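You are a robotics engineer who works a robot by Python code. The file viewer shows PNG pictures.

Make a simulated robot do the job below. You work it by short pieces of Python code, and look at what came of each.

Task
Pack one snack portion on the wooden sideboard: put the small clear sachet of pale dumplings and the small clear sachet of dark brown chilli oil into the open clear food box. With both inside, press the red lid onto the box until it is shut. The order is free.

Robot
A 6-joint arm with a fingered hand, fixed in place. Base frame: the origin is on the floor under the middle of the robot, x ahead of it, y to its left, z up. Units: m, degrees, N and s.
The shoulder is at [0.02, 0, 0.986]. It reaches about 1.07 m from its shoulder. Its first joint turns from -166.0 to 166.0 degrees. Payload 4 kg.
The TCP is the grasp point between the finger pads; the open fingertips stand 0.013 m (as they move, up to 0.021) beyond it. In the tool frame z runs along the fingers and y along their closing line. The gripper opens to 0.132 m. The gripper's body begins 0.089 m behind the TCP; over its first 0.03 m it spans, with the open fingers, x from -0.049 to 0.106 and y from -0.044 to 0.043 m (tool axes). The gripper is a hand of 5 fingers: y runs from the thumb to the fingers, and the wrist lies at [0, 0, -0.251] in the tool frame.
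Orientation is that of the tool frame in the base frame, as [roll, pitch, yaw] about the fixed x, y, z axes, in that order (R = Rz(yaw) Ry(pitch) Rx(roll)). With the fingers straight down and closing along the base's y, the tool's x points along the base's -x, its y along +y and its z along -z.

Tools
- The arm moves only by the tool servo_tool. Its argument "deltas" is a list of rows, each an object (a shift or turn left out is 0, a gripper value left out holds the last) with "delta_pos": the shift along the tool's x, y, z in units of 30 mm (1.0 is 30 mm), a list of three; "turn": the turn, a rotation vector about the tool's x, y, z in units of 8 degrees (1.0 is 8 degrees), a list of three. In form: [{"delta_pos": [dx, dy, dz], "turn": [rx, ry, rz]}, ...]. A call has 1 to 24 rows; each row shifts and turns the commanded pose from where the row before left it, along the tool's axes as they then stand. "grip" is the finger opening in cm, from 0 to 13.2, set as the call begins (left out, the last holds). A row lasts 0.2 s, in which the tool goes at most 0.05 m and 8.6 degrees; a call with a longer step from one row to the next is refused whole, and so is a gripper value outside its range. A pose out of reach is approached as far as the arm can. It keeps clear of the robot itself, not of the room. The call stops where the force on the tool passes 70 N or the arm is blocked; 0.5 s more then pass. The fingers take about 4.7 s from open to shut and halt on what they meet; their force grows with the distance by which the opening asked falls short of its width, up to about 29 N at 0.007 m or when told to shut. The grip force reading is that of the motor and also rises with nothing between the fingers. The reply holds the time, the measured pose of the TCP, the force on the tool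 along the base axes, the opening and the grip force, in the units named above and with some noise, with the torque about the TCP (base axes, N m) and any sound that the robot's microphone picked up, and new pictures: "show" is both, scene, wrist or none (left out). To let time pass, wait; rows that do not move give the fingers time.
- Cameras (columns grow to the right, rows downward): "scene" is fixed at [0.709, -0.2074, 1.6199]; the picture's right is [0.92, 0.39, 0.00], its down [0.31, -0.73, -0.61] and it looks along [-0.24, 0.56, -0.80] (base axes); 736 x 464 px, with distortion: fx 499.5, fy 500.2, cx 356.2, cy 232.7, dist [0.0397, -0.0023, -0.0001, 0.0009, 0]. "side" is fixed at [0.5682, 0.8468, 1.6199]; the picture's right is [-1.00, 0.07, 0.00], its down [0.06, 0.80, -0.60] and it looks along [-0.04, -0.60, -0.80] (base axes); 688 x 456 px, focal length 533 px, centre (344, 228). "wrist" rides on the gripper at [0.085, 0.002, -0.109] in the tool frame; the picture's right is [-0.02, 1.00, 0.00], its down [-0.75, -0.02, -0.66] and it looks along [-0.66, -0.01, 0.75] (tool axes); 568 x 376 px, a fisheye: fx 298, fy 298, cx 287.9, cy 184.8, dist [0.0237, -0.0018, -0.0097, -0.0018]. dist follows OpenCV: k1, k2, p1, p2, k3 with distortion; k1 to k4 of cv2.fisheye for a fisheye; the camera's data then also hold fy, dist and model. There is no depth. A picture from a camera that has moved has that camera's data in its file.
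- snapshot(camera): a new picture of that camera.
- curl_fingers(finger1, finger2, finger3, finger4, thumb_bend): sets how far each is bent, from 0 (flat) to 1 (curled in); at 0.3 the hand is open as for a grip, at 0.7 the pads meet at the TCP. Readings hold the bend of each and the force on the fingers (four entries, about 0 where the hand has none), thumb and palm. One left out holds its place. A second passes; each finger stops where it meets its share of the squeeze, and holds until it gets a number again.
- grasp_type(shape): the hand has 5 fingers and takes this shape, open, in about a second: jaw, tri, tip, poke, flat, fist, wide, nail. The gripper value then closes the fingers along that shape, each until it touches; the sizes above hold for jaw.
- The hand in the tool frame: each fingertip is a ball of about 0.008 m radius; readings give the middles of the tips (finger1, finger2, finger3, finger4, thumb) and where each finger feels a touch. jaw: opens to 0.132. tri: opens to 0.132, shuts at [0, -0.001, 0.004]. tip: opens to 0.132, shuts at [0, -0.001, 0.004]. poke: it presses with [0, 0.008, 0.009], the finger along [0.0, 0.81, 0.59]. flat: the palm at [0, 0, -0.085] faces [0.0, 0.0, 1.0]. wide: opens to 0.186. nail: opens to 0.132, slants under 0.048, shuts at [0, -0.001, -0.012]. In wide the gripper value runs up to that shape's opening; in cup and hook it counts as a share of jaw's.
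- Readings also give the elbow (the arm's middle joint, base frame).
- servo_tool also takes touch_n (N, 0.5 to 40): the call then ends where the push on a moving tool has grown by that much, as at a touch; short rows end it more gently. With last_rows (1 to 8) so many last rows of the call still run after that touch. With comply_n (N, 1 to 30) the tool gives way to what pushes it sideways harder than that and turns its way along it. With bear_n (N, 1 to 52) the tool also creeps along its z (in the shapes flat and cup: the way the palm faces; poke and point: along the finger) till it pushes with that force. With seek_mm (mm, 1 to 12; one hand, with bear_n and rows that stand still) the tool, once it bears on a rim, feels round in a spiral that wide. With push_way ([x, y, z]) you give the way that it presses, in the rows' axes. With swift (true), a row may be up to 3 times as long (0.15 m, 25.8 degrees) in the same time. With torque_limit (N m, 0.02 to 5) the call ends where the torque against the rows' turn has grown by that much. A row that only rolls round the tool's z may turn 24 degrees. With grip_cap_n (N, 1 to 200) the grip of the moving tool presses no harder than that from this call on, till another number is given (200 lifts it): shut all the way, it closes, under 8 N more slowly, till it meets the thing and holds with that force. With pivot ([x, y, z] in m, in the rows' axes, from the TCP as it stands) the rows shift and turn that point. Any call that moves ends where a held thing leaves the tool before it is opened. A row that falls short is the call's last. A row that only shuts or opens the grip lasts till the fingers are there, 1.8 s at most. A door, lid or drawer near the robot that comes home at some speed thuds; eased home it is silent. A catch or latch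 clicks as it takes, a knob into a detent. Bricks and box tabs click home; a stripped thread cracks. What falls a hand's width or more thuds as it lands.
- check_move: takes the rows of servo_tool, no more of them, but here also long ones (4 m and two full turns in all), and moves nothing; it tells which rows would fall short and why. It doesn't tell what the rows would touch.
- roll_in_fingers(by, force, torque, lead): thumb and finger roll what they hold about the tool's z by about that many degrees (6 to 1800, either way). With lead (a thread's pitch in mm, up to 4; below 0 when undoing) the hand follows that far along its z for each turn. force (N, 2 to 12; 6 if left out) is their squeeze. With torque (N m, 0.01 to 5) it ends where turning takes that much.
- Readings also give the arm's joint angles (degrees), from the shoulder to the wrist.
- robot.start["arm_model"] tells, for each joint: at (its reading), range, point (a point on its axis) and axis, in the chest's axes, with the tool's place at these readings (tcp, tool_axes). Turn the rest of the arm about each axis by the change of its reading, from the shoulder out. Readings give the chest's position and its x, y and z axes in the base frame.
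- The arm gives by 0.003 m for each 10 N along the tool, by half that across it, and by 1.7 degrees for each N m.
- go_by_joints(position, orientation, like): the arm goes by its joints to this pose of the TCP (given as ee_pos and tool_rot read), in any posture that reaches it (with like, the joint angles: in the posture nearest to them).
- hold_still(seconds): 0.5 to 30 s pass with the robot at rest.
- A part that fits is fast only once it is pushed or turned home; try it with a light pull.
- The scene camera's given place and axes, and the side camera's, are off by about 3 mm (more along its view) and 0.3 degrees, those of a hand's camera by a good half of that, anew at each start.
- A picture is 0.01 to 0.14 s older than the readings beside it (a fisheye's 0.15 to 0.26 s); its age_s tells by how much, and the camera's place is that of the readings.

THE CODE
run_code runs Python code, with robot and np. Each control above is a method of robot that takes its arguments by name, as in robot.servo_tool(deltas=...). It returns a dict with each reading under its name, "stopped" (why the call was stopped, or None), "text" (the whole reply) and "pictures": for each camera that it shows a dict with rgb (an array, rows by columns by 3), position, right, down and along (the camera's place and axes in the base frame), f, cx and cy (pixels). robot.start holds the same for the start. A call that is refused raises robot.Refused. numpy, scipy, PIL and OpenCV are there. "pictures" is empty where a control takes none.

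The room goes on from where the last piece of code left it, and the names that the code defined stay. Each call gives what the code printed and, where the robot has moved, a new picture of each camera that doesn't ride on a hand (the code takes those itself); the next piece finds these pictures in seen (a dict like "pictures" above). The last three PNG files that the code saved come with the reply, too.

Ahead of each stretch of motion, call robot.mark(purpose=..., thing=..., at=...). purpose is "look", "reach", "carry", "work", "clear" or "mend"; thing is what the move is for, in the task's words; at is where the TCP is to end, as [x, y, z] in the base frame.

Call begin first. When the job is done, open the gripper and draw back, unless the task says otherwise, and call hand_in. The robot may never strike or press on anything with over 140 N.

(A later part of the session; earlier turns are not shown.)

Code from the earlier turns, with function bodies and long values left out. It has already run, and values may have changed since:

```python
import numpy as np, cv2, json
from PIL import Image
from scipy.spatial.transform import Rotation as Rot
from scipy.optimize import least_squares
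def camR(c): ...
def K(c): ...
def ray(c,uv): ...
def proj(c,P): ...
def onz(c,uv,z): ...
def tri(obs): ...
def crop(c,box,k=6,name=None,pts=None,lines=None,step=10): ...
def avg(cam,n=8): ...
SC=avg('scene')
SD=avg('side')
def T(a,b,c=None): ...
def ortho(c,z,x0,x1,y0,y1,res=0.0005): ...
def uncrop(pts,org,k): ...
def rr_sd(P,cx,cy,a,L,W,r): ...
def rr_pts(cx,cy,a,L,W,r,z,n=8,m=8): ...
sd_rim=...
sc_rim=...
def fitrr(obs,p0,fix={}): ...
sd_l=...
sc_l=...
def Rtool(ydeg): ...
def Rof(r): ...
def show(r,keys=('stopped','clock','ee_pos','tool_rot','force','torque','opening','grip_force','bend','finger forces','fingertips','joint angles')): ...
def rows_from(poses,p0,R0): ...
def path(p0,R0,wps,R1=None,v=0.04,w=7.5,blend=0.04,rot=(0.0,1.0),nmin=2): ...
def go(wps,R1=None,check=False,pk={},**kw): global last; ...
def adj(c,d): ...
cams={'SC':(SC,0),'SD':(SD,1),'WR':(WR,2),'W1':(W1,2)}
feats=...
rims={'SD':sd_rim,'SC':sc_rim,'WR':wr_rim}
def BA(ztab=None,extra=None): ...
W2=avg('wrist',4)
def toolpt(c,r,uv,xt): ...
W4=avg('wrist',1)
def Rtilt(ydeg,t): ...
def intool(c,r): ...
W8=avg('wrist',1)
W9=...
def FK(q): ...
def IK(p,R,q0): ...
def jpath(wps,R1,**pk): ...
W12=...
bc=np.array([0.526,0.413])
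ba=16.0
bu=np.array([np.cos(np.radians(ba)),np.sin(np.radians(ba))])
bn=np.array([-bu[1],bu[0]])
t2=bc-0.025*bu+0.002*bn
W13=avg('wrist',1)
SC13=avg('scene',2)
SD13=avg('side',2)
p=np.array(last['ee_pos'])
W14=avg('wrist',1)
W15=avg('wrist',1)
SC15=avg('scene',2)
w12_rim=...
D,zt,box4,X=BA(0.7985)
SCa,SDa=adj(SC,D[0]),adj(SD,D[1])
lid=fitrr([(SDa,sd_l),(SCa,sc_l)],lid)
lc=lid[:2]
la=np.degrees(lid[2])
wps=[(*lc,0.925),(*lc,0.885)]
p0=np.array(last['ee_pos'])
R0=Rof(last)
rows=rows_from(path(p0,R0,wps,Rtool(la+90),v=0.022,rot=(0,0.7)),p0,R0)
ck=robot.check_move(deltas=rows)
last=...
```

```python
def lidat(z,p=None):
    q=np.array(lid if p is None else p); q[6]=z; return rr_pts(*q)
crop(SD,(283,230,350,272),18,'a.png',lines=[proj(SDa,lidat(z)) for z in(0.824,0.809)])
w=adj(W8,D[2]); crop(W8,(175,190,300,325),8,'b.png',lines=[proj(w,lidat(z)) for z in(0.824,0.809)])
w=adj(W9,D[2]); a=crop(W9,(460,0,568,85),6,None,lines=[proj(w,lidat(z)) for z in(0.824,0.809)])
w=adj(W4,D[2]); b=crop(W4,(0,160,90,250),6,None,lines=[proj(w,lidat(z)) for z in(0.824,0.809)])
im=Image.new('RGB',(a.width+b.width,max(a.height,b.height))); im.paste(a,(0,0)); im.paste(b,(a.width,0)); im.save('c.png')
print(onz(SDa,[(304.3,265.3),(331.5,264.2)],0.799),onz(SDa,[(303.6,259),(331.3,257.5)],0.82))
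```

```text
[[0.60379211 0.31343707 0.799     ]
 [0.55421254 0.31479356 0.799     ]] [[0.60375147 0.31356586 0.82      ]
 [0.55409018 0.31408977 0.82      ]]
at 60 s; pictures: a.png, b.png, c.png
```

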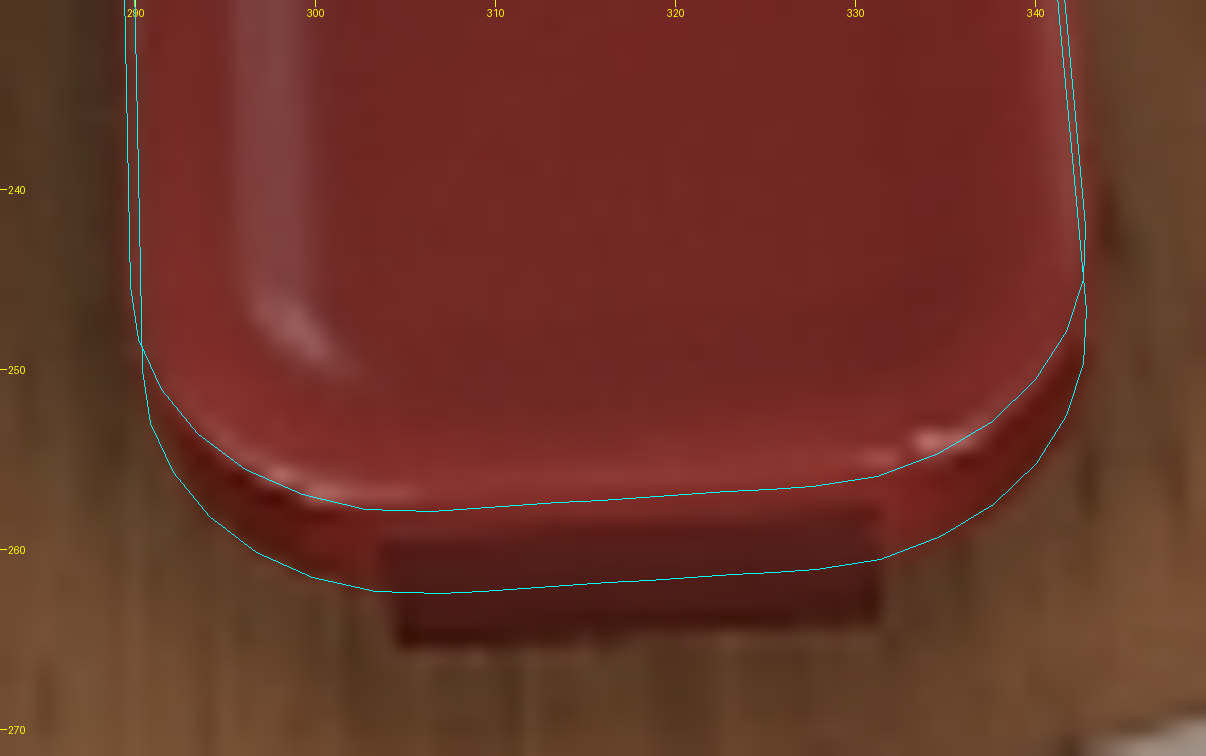

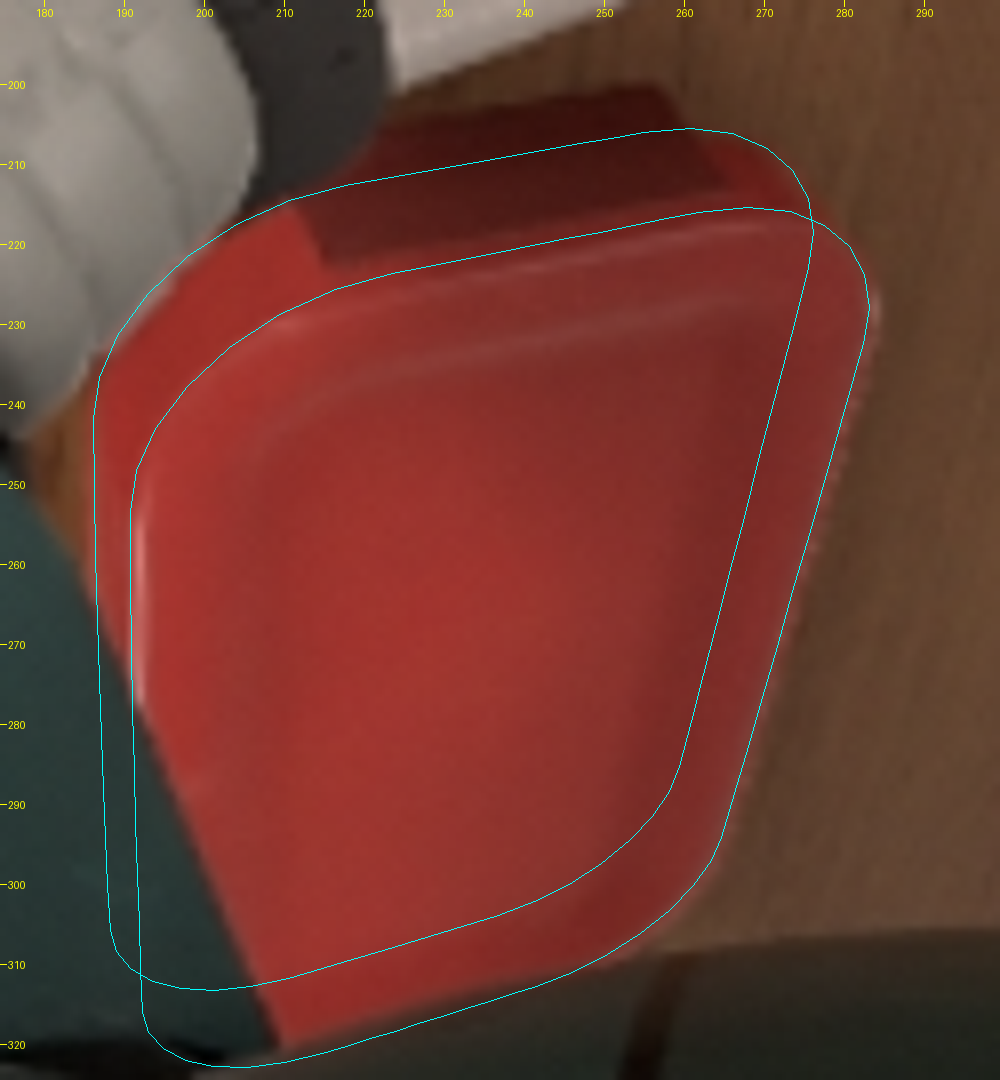

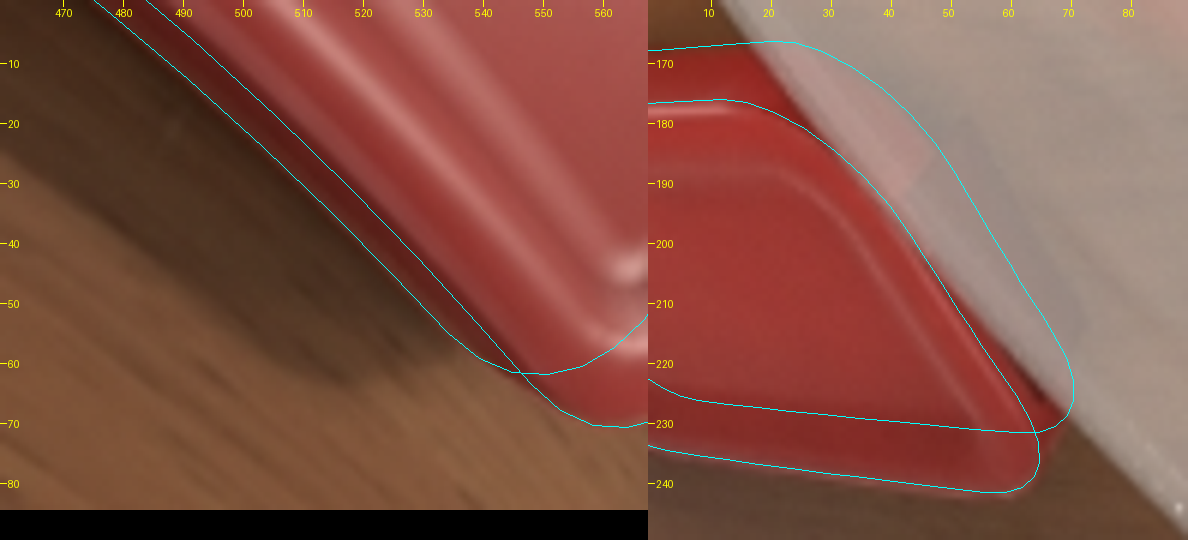

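```python
go([(0.5787,0.229,0.8208)],Rtool(180.1),pk=dict(v=0.014),grip=11.2)
r17=last
W17=avg('wrist',3); w=adj(W17,D[2])
crop(W17,(0,0,568,376),2,'a.png',step=50,lines=[proj(w,lidat(0.824))])
```

```text
clock: 62.1
ee_pos: [0.5794, 0.2273, 0.8204]
tool_rot: [-179.9, -0.1, -89.7]
force: [0.1, -0.6, -0.2]
torque: [0.02, 0.0, 0.02]
opening: 0.1123
grip_force: 0.1
shape: jaw
bend: [0.36, 0.36, 0.36, 0.36, 0.36]
finger forces: [0.0, 0.0, 0.0, 0.0, 0.0, 0.0]
fingertips: [[0.0346, 0.0637, 0.0059], [0.0119, 0.0634, 0.0061], [-0.0126, 0.0639, 0.0058], [-0.035, 0.0643, 0.0051], [0.0001, -0.0666, 0.0022]]
joint angles: [-22.3, 40.8, 0.0, 95.6, 0.2, 43.6, -158.2]
elbow: [0.3223, 0.1217, 1.3016]
joints allow a turn about the tool's z of: [330.0, -10.0]
chest position: [0.0009, 0.0001, 0.9851]
chest axes: [[1.0, 0.0, 0.0], [0.0, 1.0, 0.0], [0.0, 0.0, 1.0]]
at 62 s; pictures: scene, side, a.png
```

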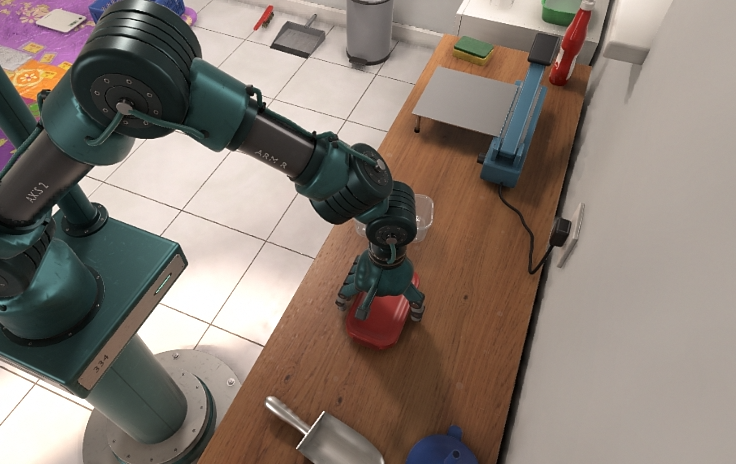

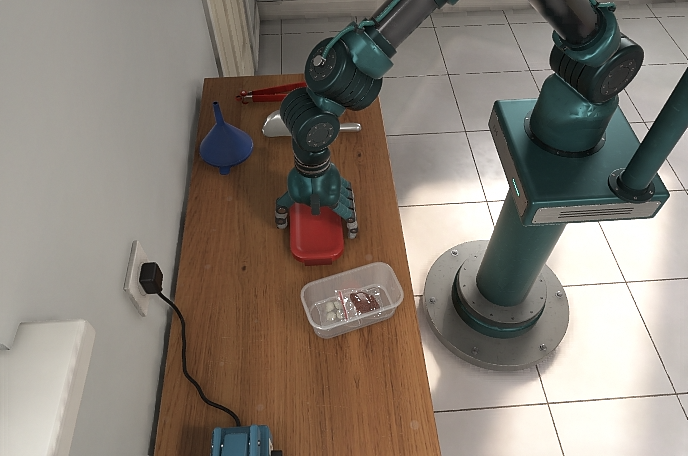

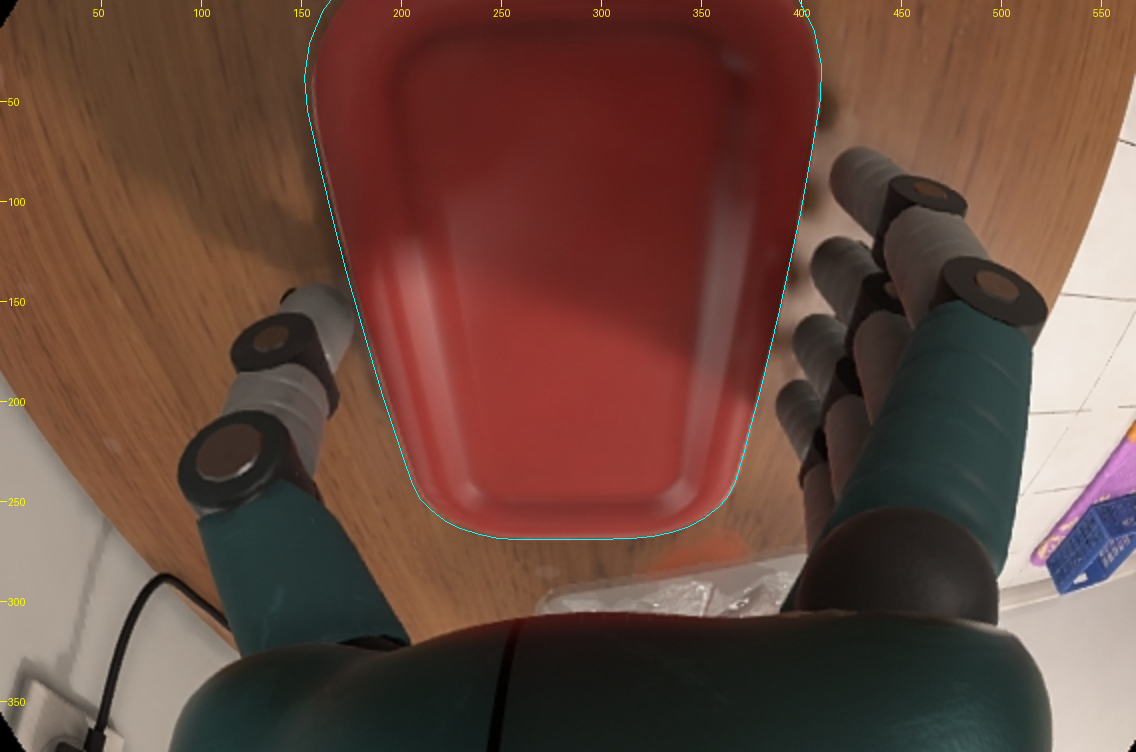

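```python
last=robot.servo_tool(deltas=[{}],grip=8.0,grip_cap_n=14); show(last); r18=last
W18=avg('wrist',3); w=adj(W18,D[2]); SD18=avg('side',4); SC18=avg('scene',4)
crop(W18,(0,0,568,376),2,'a.png',step=50,lines=[proj(w,lidat(0.824))])
crop(SD18,(265,180,370,275),10,'b.png',lines=[proj(SDa,lidat(0.824))])
```

```text
clock: 63.6
ee_pos: [0.5794, 0.2272, 0.8205]
tool_rot: [-179.9, -0.1, -89.7]
force: [0.1, 0.1, 0.5]
mean force: [0.03, 0.1, 0.29]
torque: [0.0, -0.01, 0.01]
opening: 0.09
grip_force: 13.5
shape: jaw
bend: [0.43, 0.43, 0.43, 0.44, 0.42]
finger forces: [3.4, 3.3, 3.2, 4.1, 14.1, 0.0]
fingertips: [[0.0355, 0.0521, 0.0052], [0.0116, 0.0522, 0.0046], [-0.0116, 0.0519, 0.0049], [-0.035, 0.0518, 0.0052], [-0.0001, -0.0597, 0.0033]]
touch: [[0.0357, 0.0457, 0.0049], [0.0121, 0.0461, 0.0055], [-0.011, 0.0462, 0.0049], [-0.0351, 0.0458, 0.005], [0.0, -0.0525, -0.0003]]
joint angles: [-22.2, 40.7, 0.0, 95.7, 0.2, 43.6, -158.2]
elbow: [0.3223, 0.1217, 1.3016]
joints allow a turn about the tool's z of: [330.0, -10.0]
chest position: [0.0009, 0.0001, 0.9851]
chest axes: [[1.0, 0.0, 0.0], [0.0, 1.0, 0.0], [0.0, 0.0, 1.0]]
at 64 s; pictures: scene, side, a.png, b.png
```

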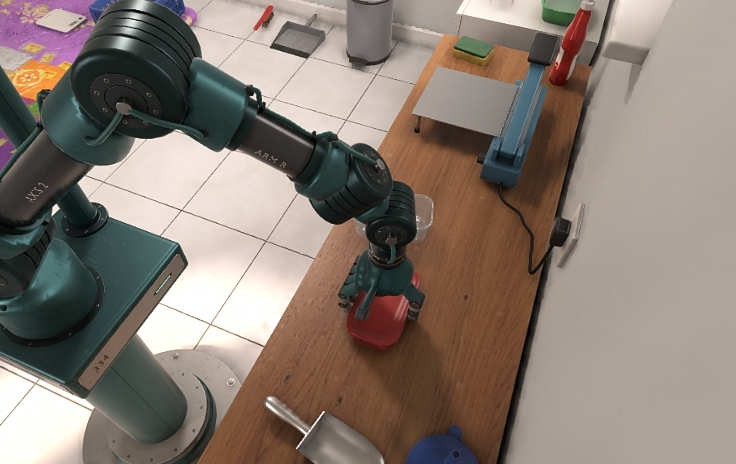

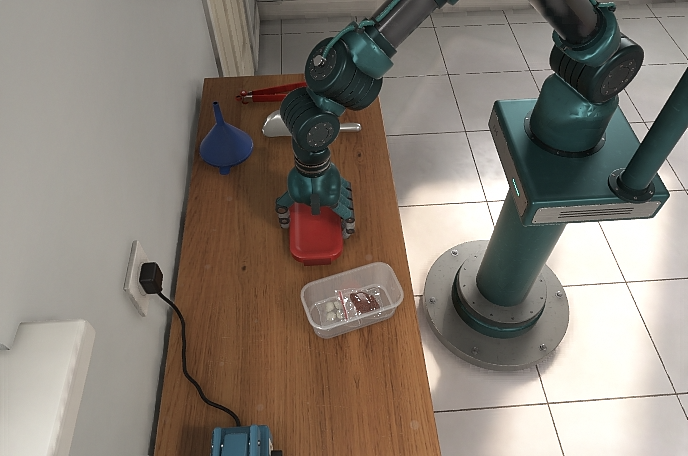

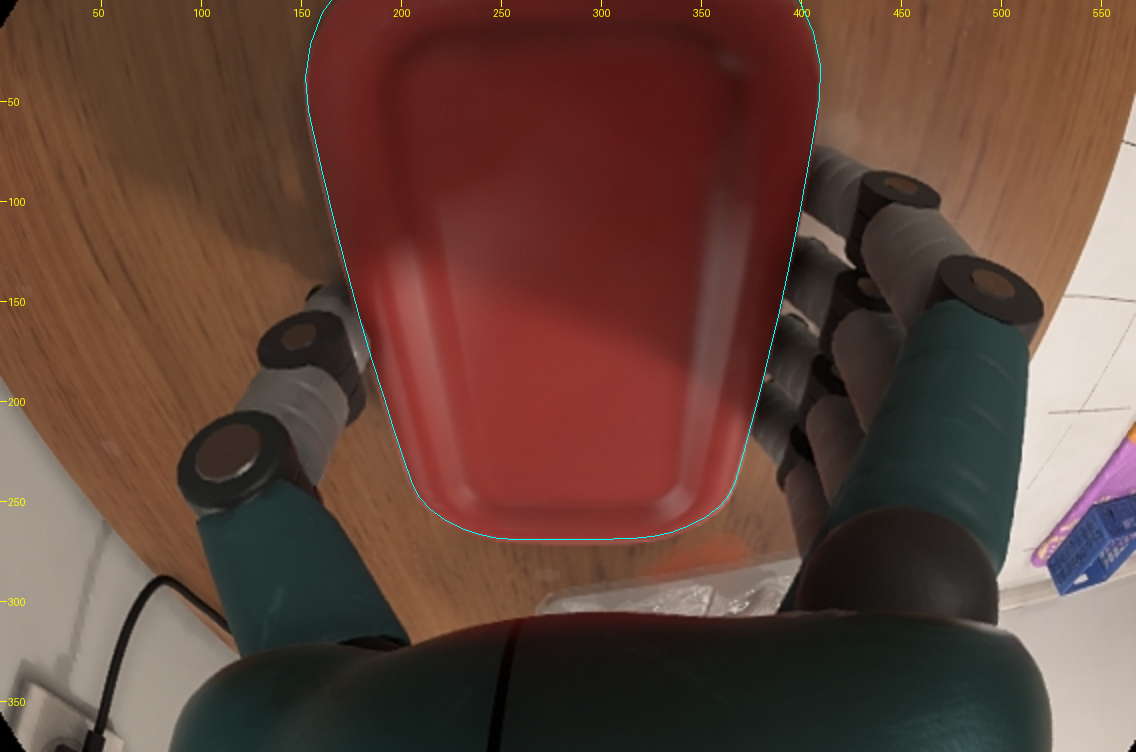

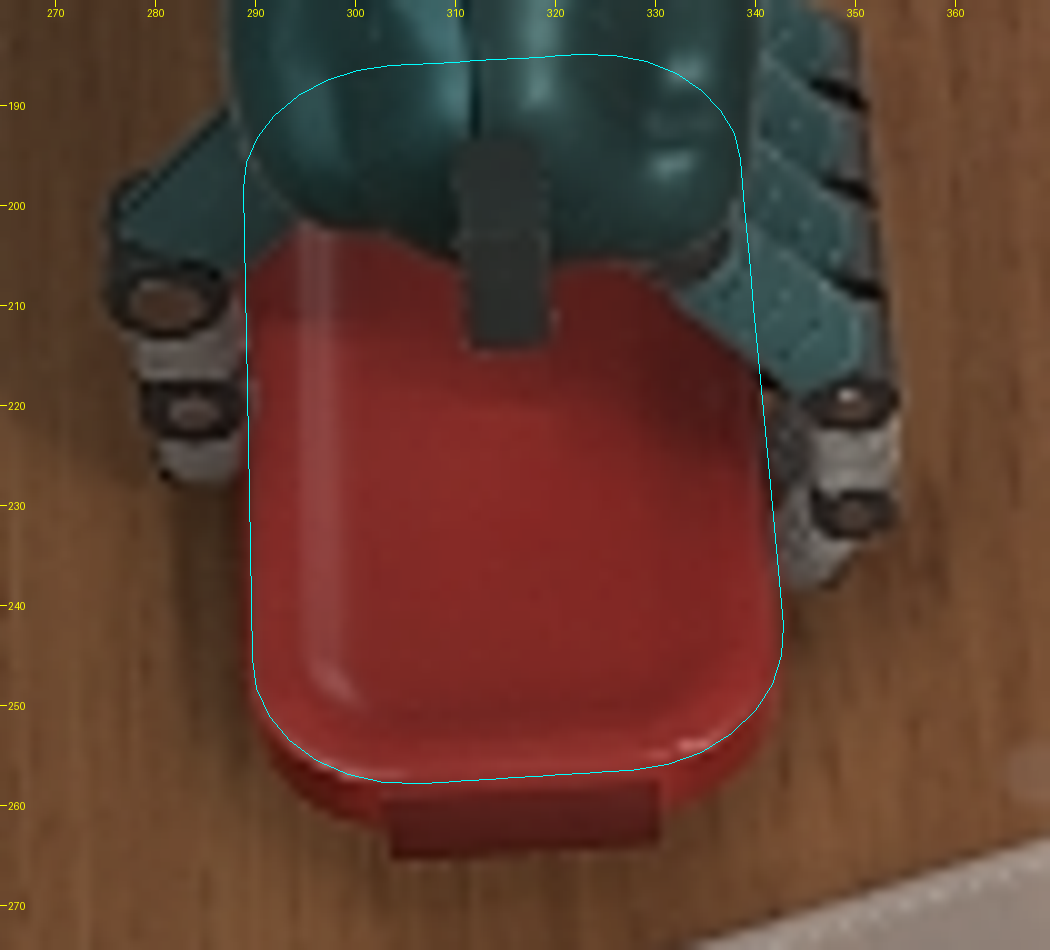

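```python
bc=box4[:2]; ba=15.85
Rl=Rtool(ba+90); off=np.array([-0.0018,-0.0025,0])
t3=bc-(Rl@off)[:2]
robot.mark(purpose='carry',thing='red lid',at=[t3[0],t3[1],0.862])
p=np.array(last['ee_pos'])
go([(p[0],p[1],0.912),(*t3,0.912),(*t3,0.889)],Rl,pk=dict(v=0.022,w=6.5,rot=(0.15,0.92),blend=0.035))
r19=last
W19=avg('wrist',4); w=adj(W19,D[2]); SD19=avg('side',8); SC19=avg('scene',8)
def lidheld(r,zt,off=off,dyaw=0):
    P=rr_pts(off[0],off[1],np.radians(dyaw),*lid[3:6],zt); return P@Rof(r).T+r['ee_pos']
def views(Wc,SDc,SCc,r):
    w=adj(Wc,D[2])
    crop(Wc,(0,0,568,376),2,'a.png',step=50,lines=[proj(w,lidheld(r,-0.0035))])
    crop(SDc,(285,235,420,345),9,'b.png',lines=[proj(SDa,lidheld(r,-0.0035)),proj(SDa,rr_pts(*box4))])
    crop(SCc,(335,160,450,250),10,'c.png',lines=[proj(SCa,lidheld(r,-0.0035)),proj(SCa,rr_pts(*box4))])
views(W19,SD19,SC19,r19)
```

```text
clock: 67.7
ee_pos: [0.524, 0.4149, 0.8899]
tool_rot: [-179.9, -0.3, -164.0]
force: [0.3, 0.1, -0.3]
torque: [0.02, 0.02, -0.01]
opening: 0.0887
grip_force: 14.0
shape: jaw
bend: [0.43, 0.43, 0.43, 0.44, 0.42]
finger forces: [3.3, 3.3, 3.3, 4.3, 14.2, 0.0]
fingertips: [[0.0355, 0.0521, 0.0052], [0.0116, 0.0522, 0.0046], [-0.0116, 0.0519, 0.0049], [-0.035, 0.0518, 0.0052], [-0.0001, -0.0597, 0.0033]]
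touch: [[0.0353, 0.0458, 0.0046], [0.0114, 0.0465, 0.0048], [-0.0109, 0.046, 0.0046], [-0.0354, 0.0457, 0.0048], [0.0003, -0.0518, 0.0001]]
joint angles: [-39.4, 41.4, 0.0, 81.1, -0.2, 57.7, -66.4]
elbow: [0.2762, 0.2083, 1.298]
joints allow a turn about the tool's z of: [230.0, -100.0]
chest position: [0.0009, 0.0001, 0.9851]
chest axes: [[1.0, 0.0, 0.0], [0.0, 1.0, 0.0], [0.0, 0.0, 1.0]]
at 68 s; pictures: scene, side, a.png, b.png, c.png
```

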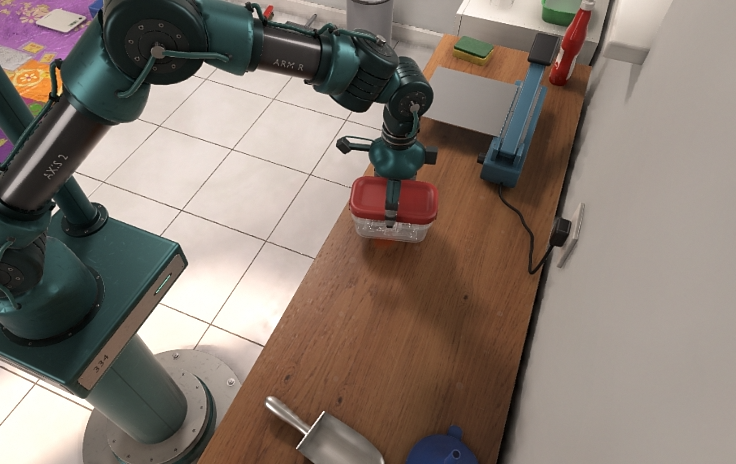

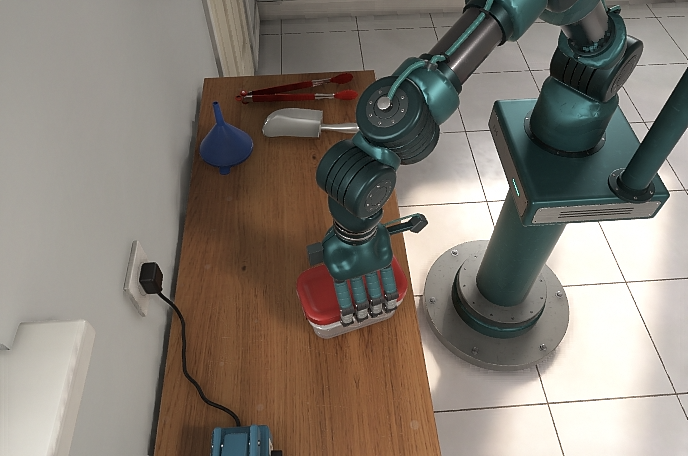

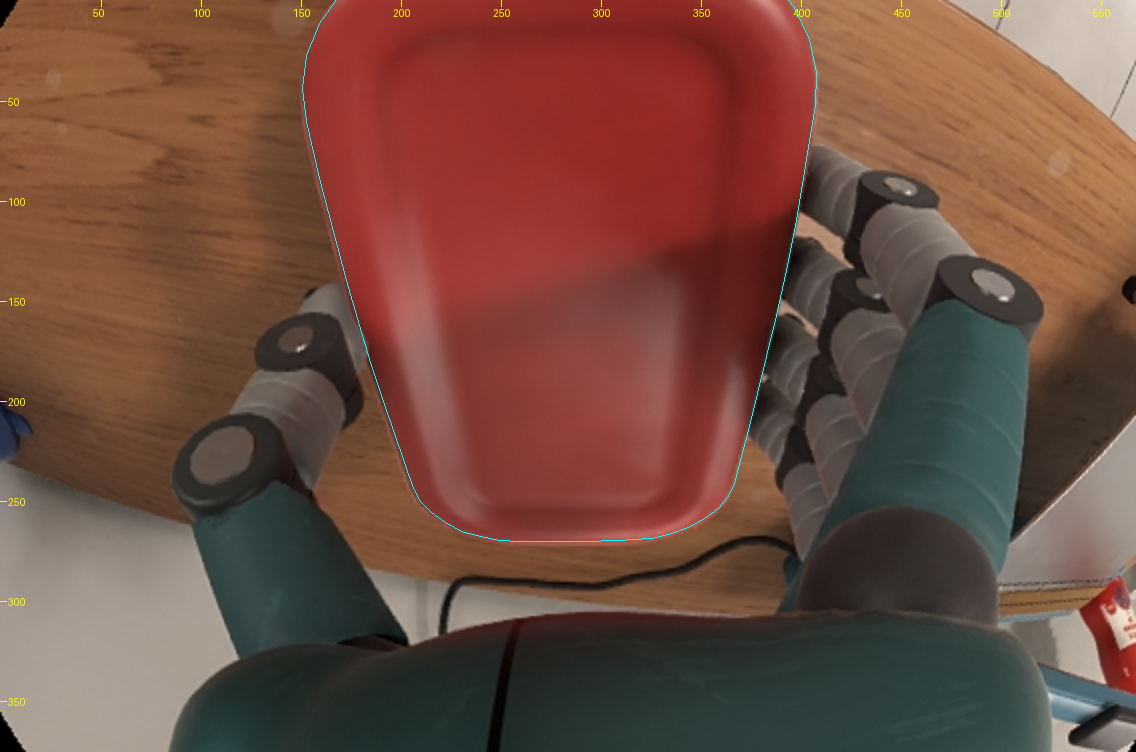

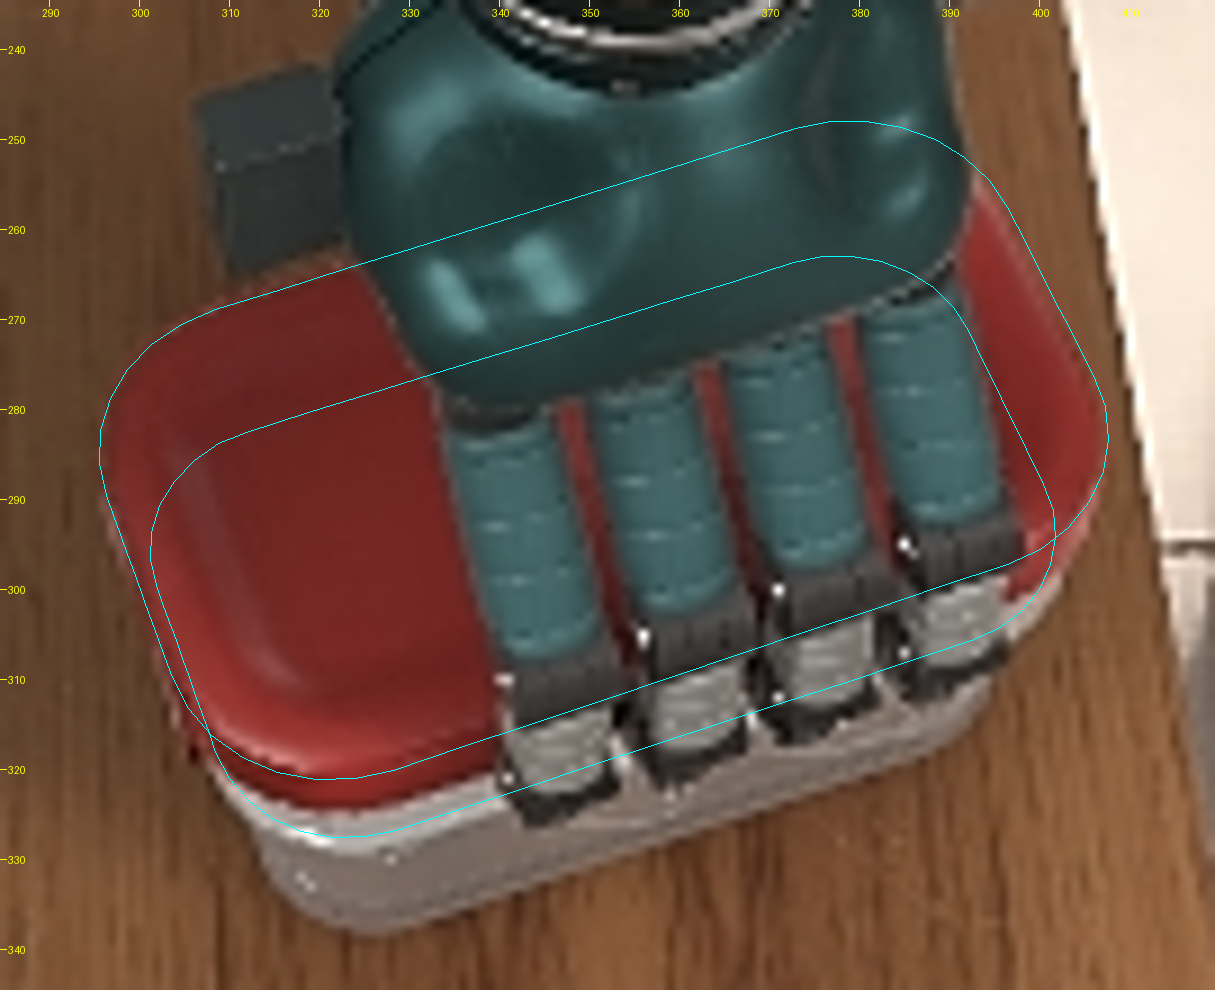

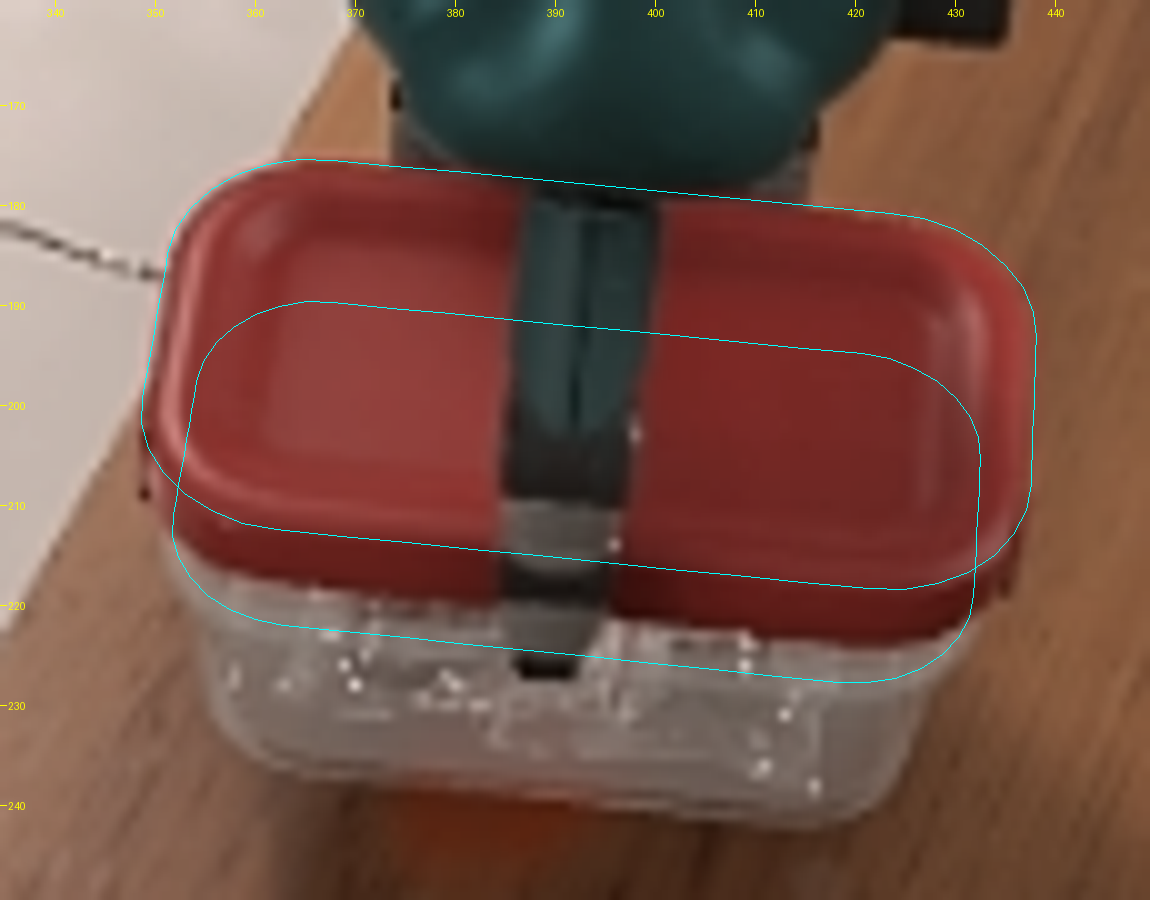

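```python
from scipy.ndimage import map_coordinates
from scipy.spatial import ConvexHull
def lidmodel(x,dims):
    # x: cx,cy,ztop,yaw,roll,pitch
    R=Rot.from_euler('xyz',[x[4],x[5],x[3]]).as_matrix()
    P=np.r_[rr_pts(0,0,0,*dims,0.0,n=10,m=0),rr_pts(0,0,0,*dims,-0.0145,n=10,m=0)]
    Q=np.r_[rr_pts(0,0,0,*dims,0.0,n=10,m=10),rr_pts(0,0,0,*dims,-0.0145,n=10,m=10)]
    return Q@R.T+x[:3]
def sil(c,P):
    uv=proj(c,P); h=ConvexHull(uv); return uv[h.vertices],h.equations
def edges(c,poly,step=1.5,rng=3):
    im=np.asarray(c['rgb']).astype(float); out=[]
    pl=np.r_[poly,poly[:1]]; S=np.r_[0,np.cumsum(np.linalg.norm(np.diff(pl,axis=0),axis=1))]
    at=lambda s:np.array([np.interp(s%S[-1],S,pl[:,k]) for k in(0,1)])
    for s in np.arange(0,S[-1],step):
        p=at(s); t=at(s+1)-at(s-1); t/=np.linalg.norm(t); n=np.array([t[1],-t[0]])
        if n@(p-poly.mean(0))<0:n=-n
        if p[1]<6: continue
        ds=np.linspace(-rng,rng,31); q=p+ds[:,None]*n
        col=np.array([map_coordinates(im[...,k],[q[:,1],q[:,0]],order=1) for k in range(3)]).T
        ci,co=col[2:6].mean(0),col[-6:-2].mean(0)
        if ci[0]<2*ci[1] or co[0]>1.9*co[1] or co[0]<co[1]*1.05 or co[1]-ci[1]<18: continue
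        g=col[:,1]; mid=(ci[1]+co[1])/2; idx=np.where((g[:-1]<mid)&(g[1:]>=mid))[0]
        if len(idx)!=1: continue
        i=idx[0]; out.append(p+n*(ds[i]+(mid-g[i])/(g[i+1]-g[i])*(ds[1]-ds[0])))
    return np.array(out)
def fitlid(cs,x0,dims,freedims=False,tilt=1.0):
    x=np.r_[x0,dims]
    for it in range(3):
        E=[edges(c,sil(c,lidmodel(x[:6],x[6:]))[0]) for c in cs]
        def f(y):
            r=[]
            for c,e in zip(cs,E):
                _,eq=sil(c,lidmodel(y[:6],y[6:])); r.append((e@eq[:,:2].T+eq[:,2]).max(1))
            r.append((y[6:]-dims)*(50 if freedims else 1e4)); r.append(np.degrees(y[4:6])*0.3/tilt)
            return np.concatenate(r)
        s=least_squares(f,x,x_scale=0.001,loss='soft_l1',f_scale=0.3); x=s.x
    print('c',x[:3].round(4),'yaw,roll,pitch',np.degrees(x[3:6]).round(2),'dims',x[6:].round(4),'rms',np.sqrt(np.mean(s.fun**2)).round(2),[len(e) for e in E])
    return x,E
x0,E0=fitlid([SCa,SDa],[*lid[:2],0.824,lid[2],0,0],lid[3:6],True,0.01)
dims=x0[6:]
c19=[adj(SC19,D[0]),adj(SD19,D[1])]
x1,E=fitlid(c19,[0.5266,0.4125,0.8935,np.radians(16),0,0],dims)
x1,E=fitlid(c19,[0.5266,0.4125,0.8935,np.radians(16),0,0],dims,tilt=0.02)
crop(SC19,(335,160,450,250),10,'a.png',pts=E[0]); crop(SD19,(285,235,420,345),9,'b.png',pts=E[1])
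for o in [(SDa,sd_rim),(SCa,sc_rim)]: fitrr([o],box4,{6:box4[6]})
fitrr([(SDa,sd_rim),(SCa,sc_rim)],box4)
```

```text
c [0.5794 0.2296 0.8229] yaw,roll,pitch [91.23  0.   -0.  ] dims [0.1676 0.0903 0.0217] rms 0.53 [53, 47]
c [0.5279 0.4123 0.8909] yaw,roll,pitch [18.34  5.82  3.39] dims [0.1675 0.0903 0.0217] rms 0.71 [100, 46]
c [0.5269 0.4116 0.8908] yaw,roll,pitch [1.663e+01 1.000e-02 1.000e-02] dims [0.1676 0.0911 0.0217] rms 1.09 [97, 63]
c [0.5263 0.4129] ang 15.81 LWr [0.1574 0.086  0.0238] z 0.8577 rms 0.00024
c [0.5264 0.4124] ang 16.01 LWr [0.1566 0.0851 0.0241] z 0.8577 rms 0.00042
c [0.5263 0.4127] ang 15.9 LWr [0.1571 0.0856 0.0237] z 0.8574 rms 0.00043
at 68 s; pictures: a.png, b.png
```

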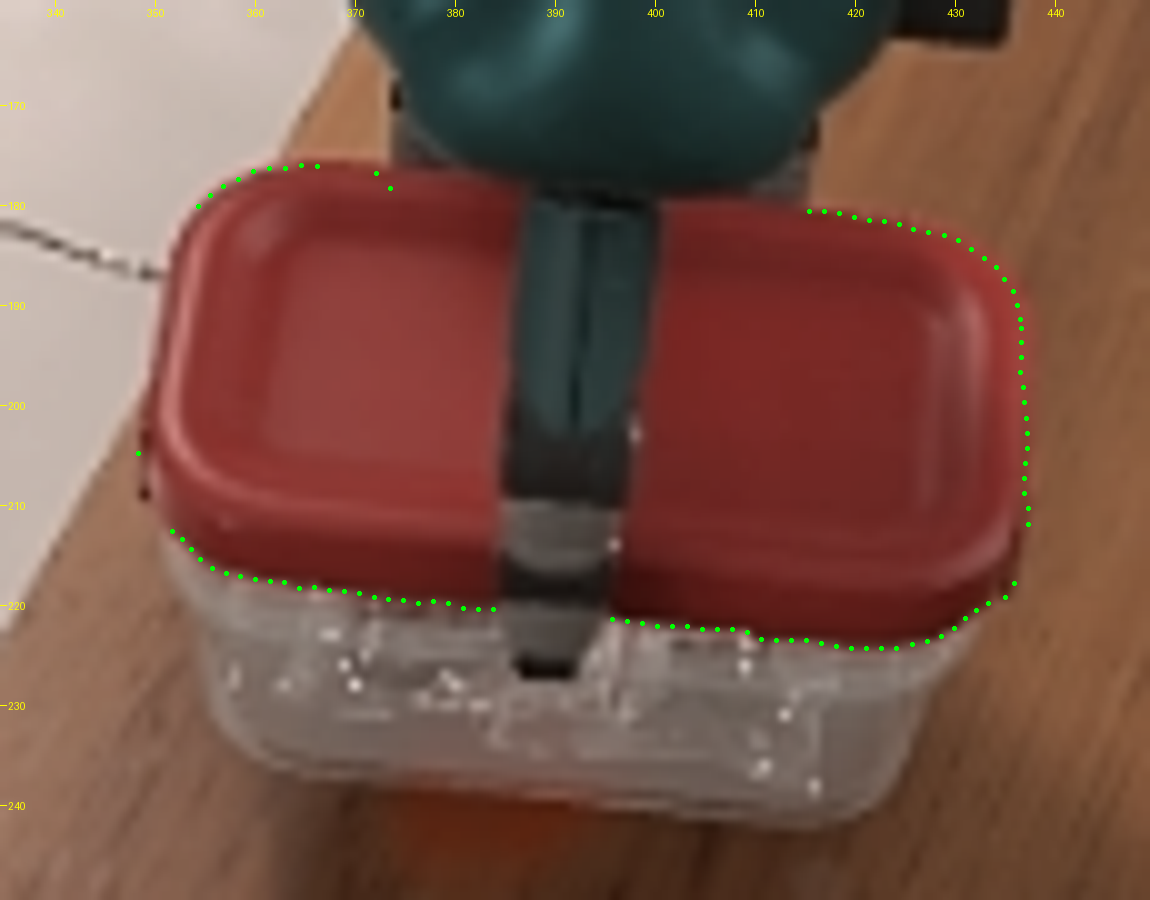

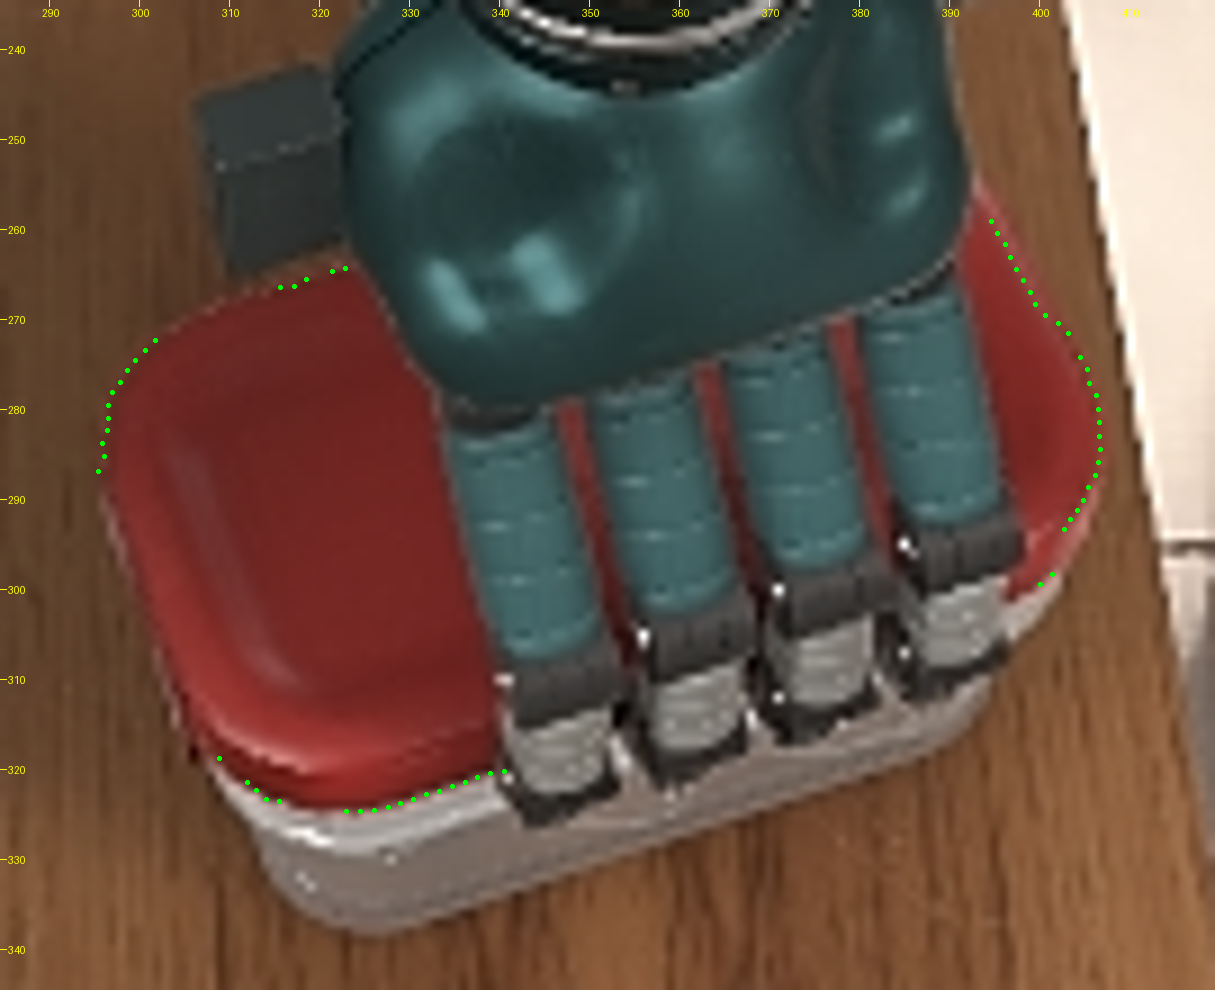

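```python
dims=np.array([0.169,0.096,0.029])
x1,E=fitlid(c19,[0.5266,0.4125,0.8935,np.radians(16),0,0],dims)
x2,E=fitlid(c19,[0.5266,0.4125,0.8935,np.radians(16),0,0],dims,tilt=0.02)
def two(c,x):
    P=lidmodel(x[:6],x[6:]); n=len(P)//2; return [proj(c,P[:n]),proj(c,P[n:])]
crop(SC19,(335,160,450,250),10,'a.png',lines=two(SCa,x2)); crop(SD19,(285,235,420,345),9,'b.png',lines=two(SDa,x2))
crop(W19,(120,0,440,300),3,'c.png',lines=two(adj(W19,D[2]),x2),step=50)
```

```text
c [0.527  0.4117 0.8928] yaw,roll,pitch [15.82  1.21  0.73] dims [0.169 0.096 0.029] rms 0.51 [104, 56]
c [0.5267 0.412  0.8922] yaw,roll,pitch [1.559e+01 1.000e-02 1.000e-02] dims [0.169 0.096 0.029] rms 0.54 [103, 52]
at 68 s; pictures: a.png, b.png, c.png
```

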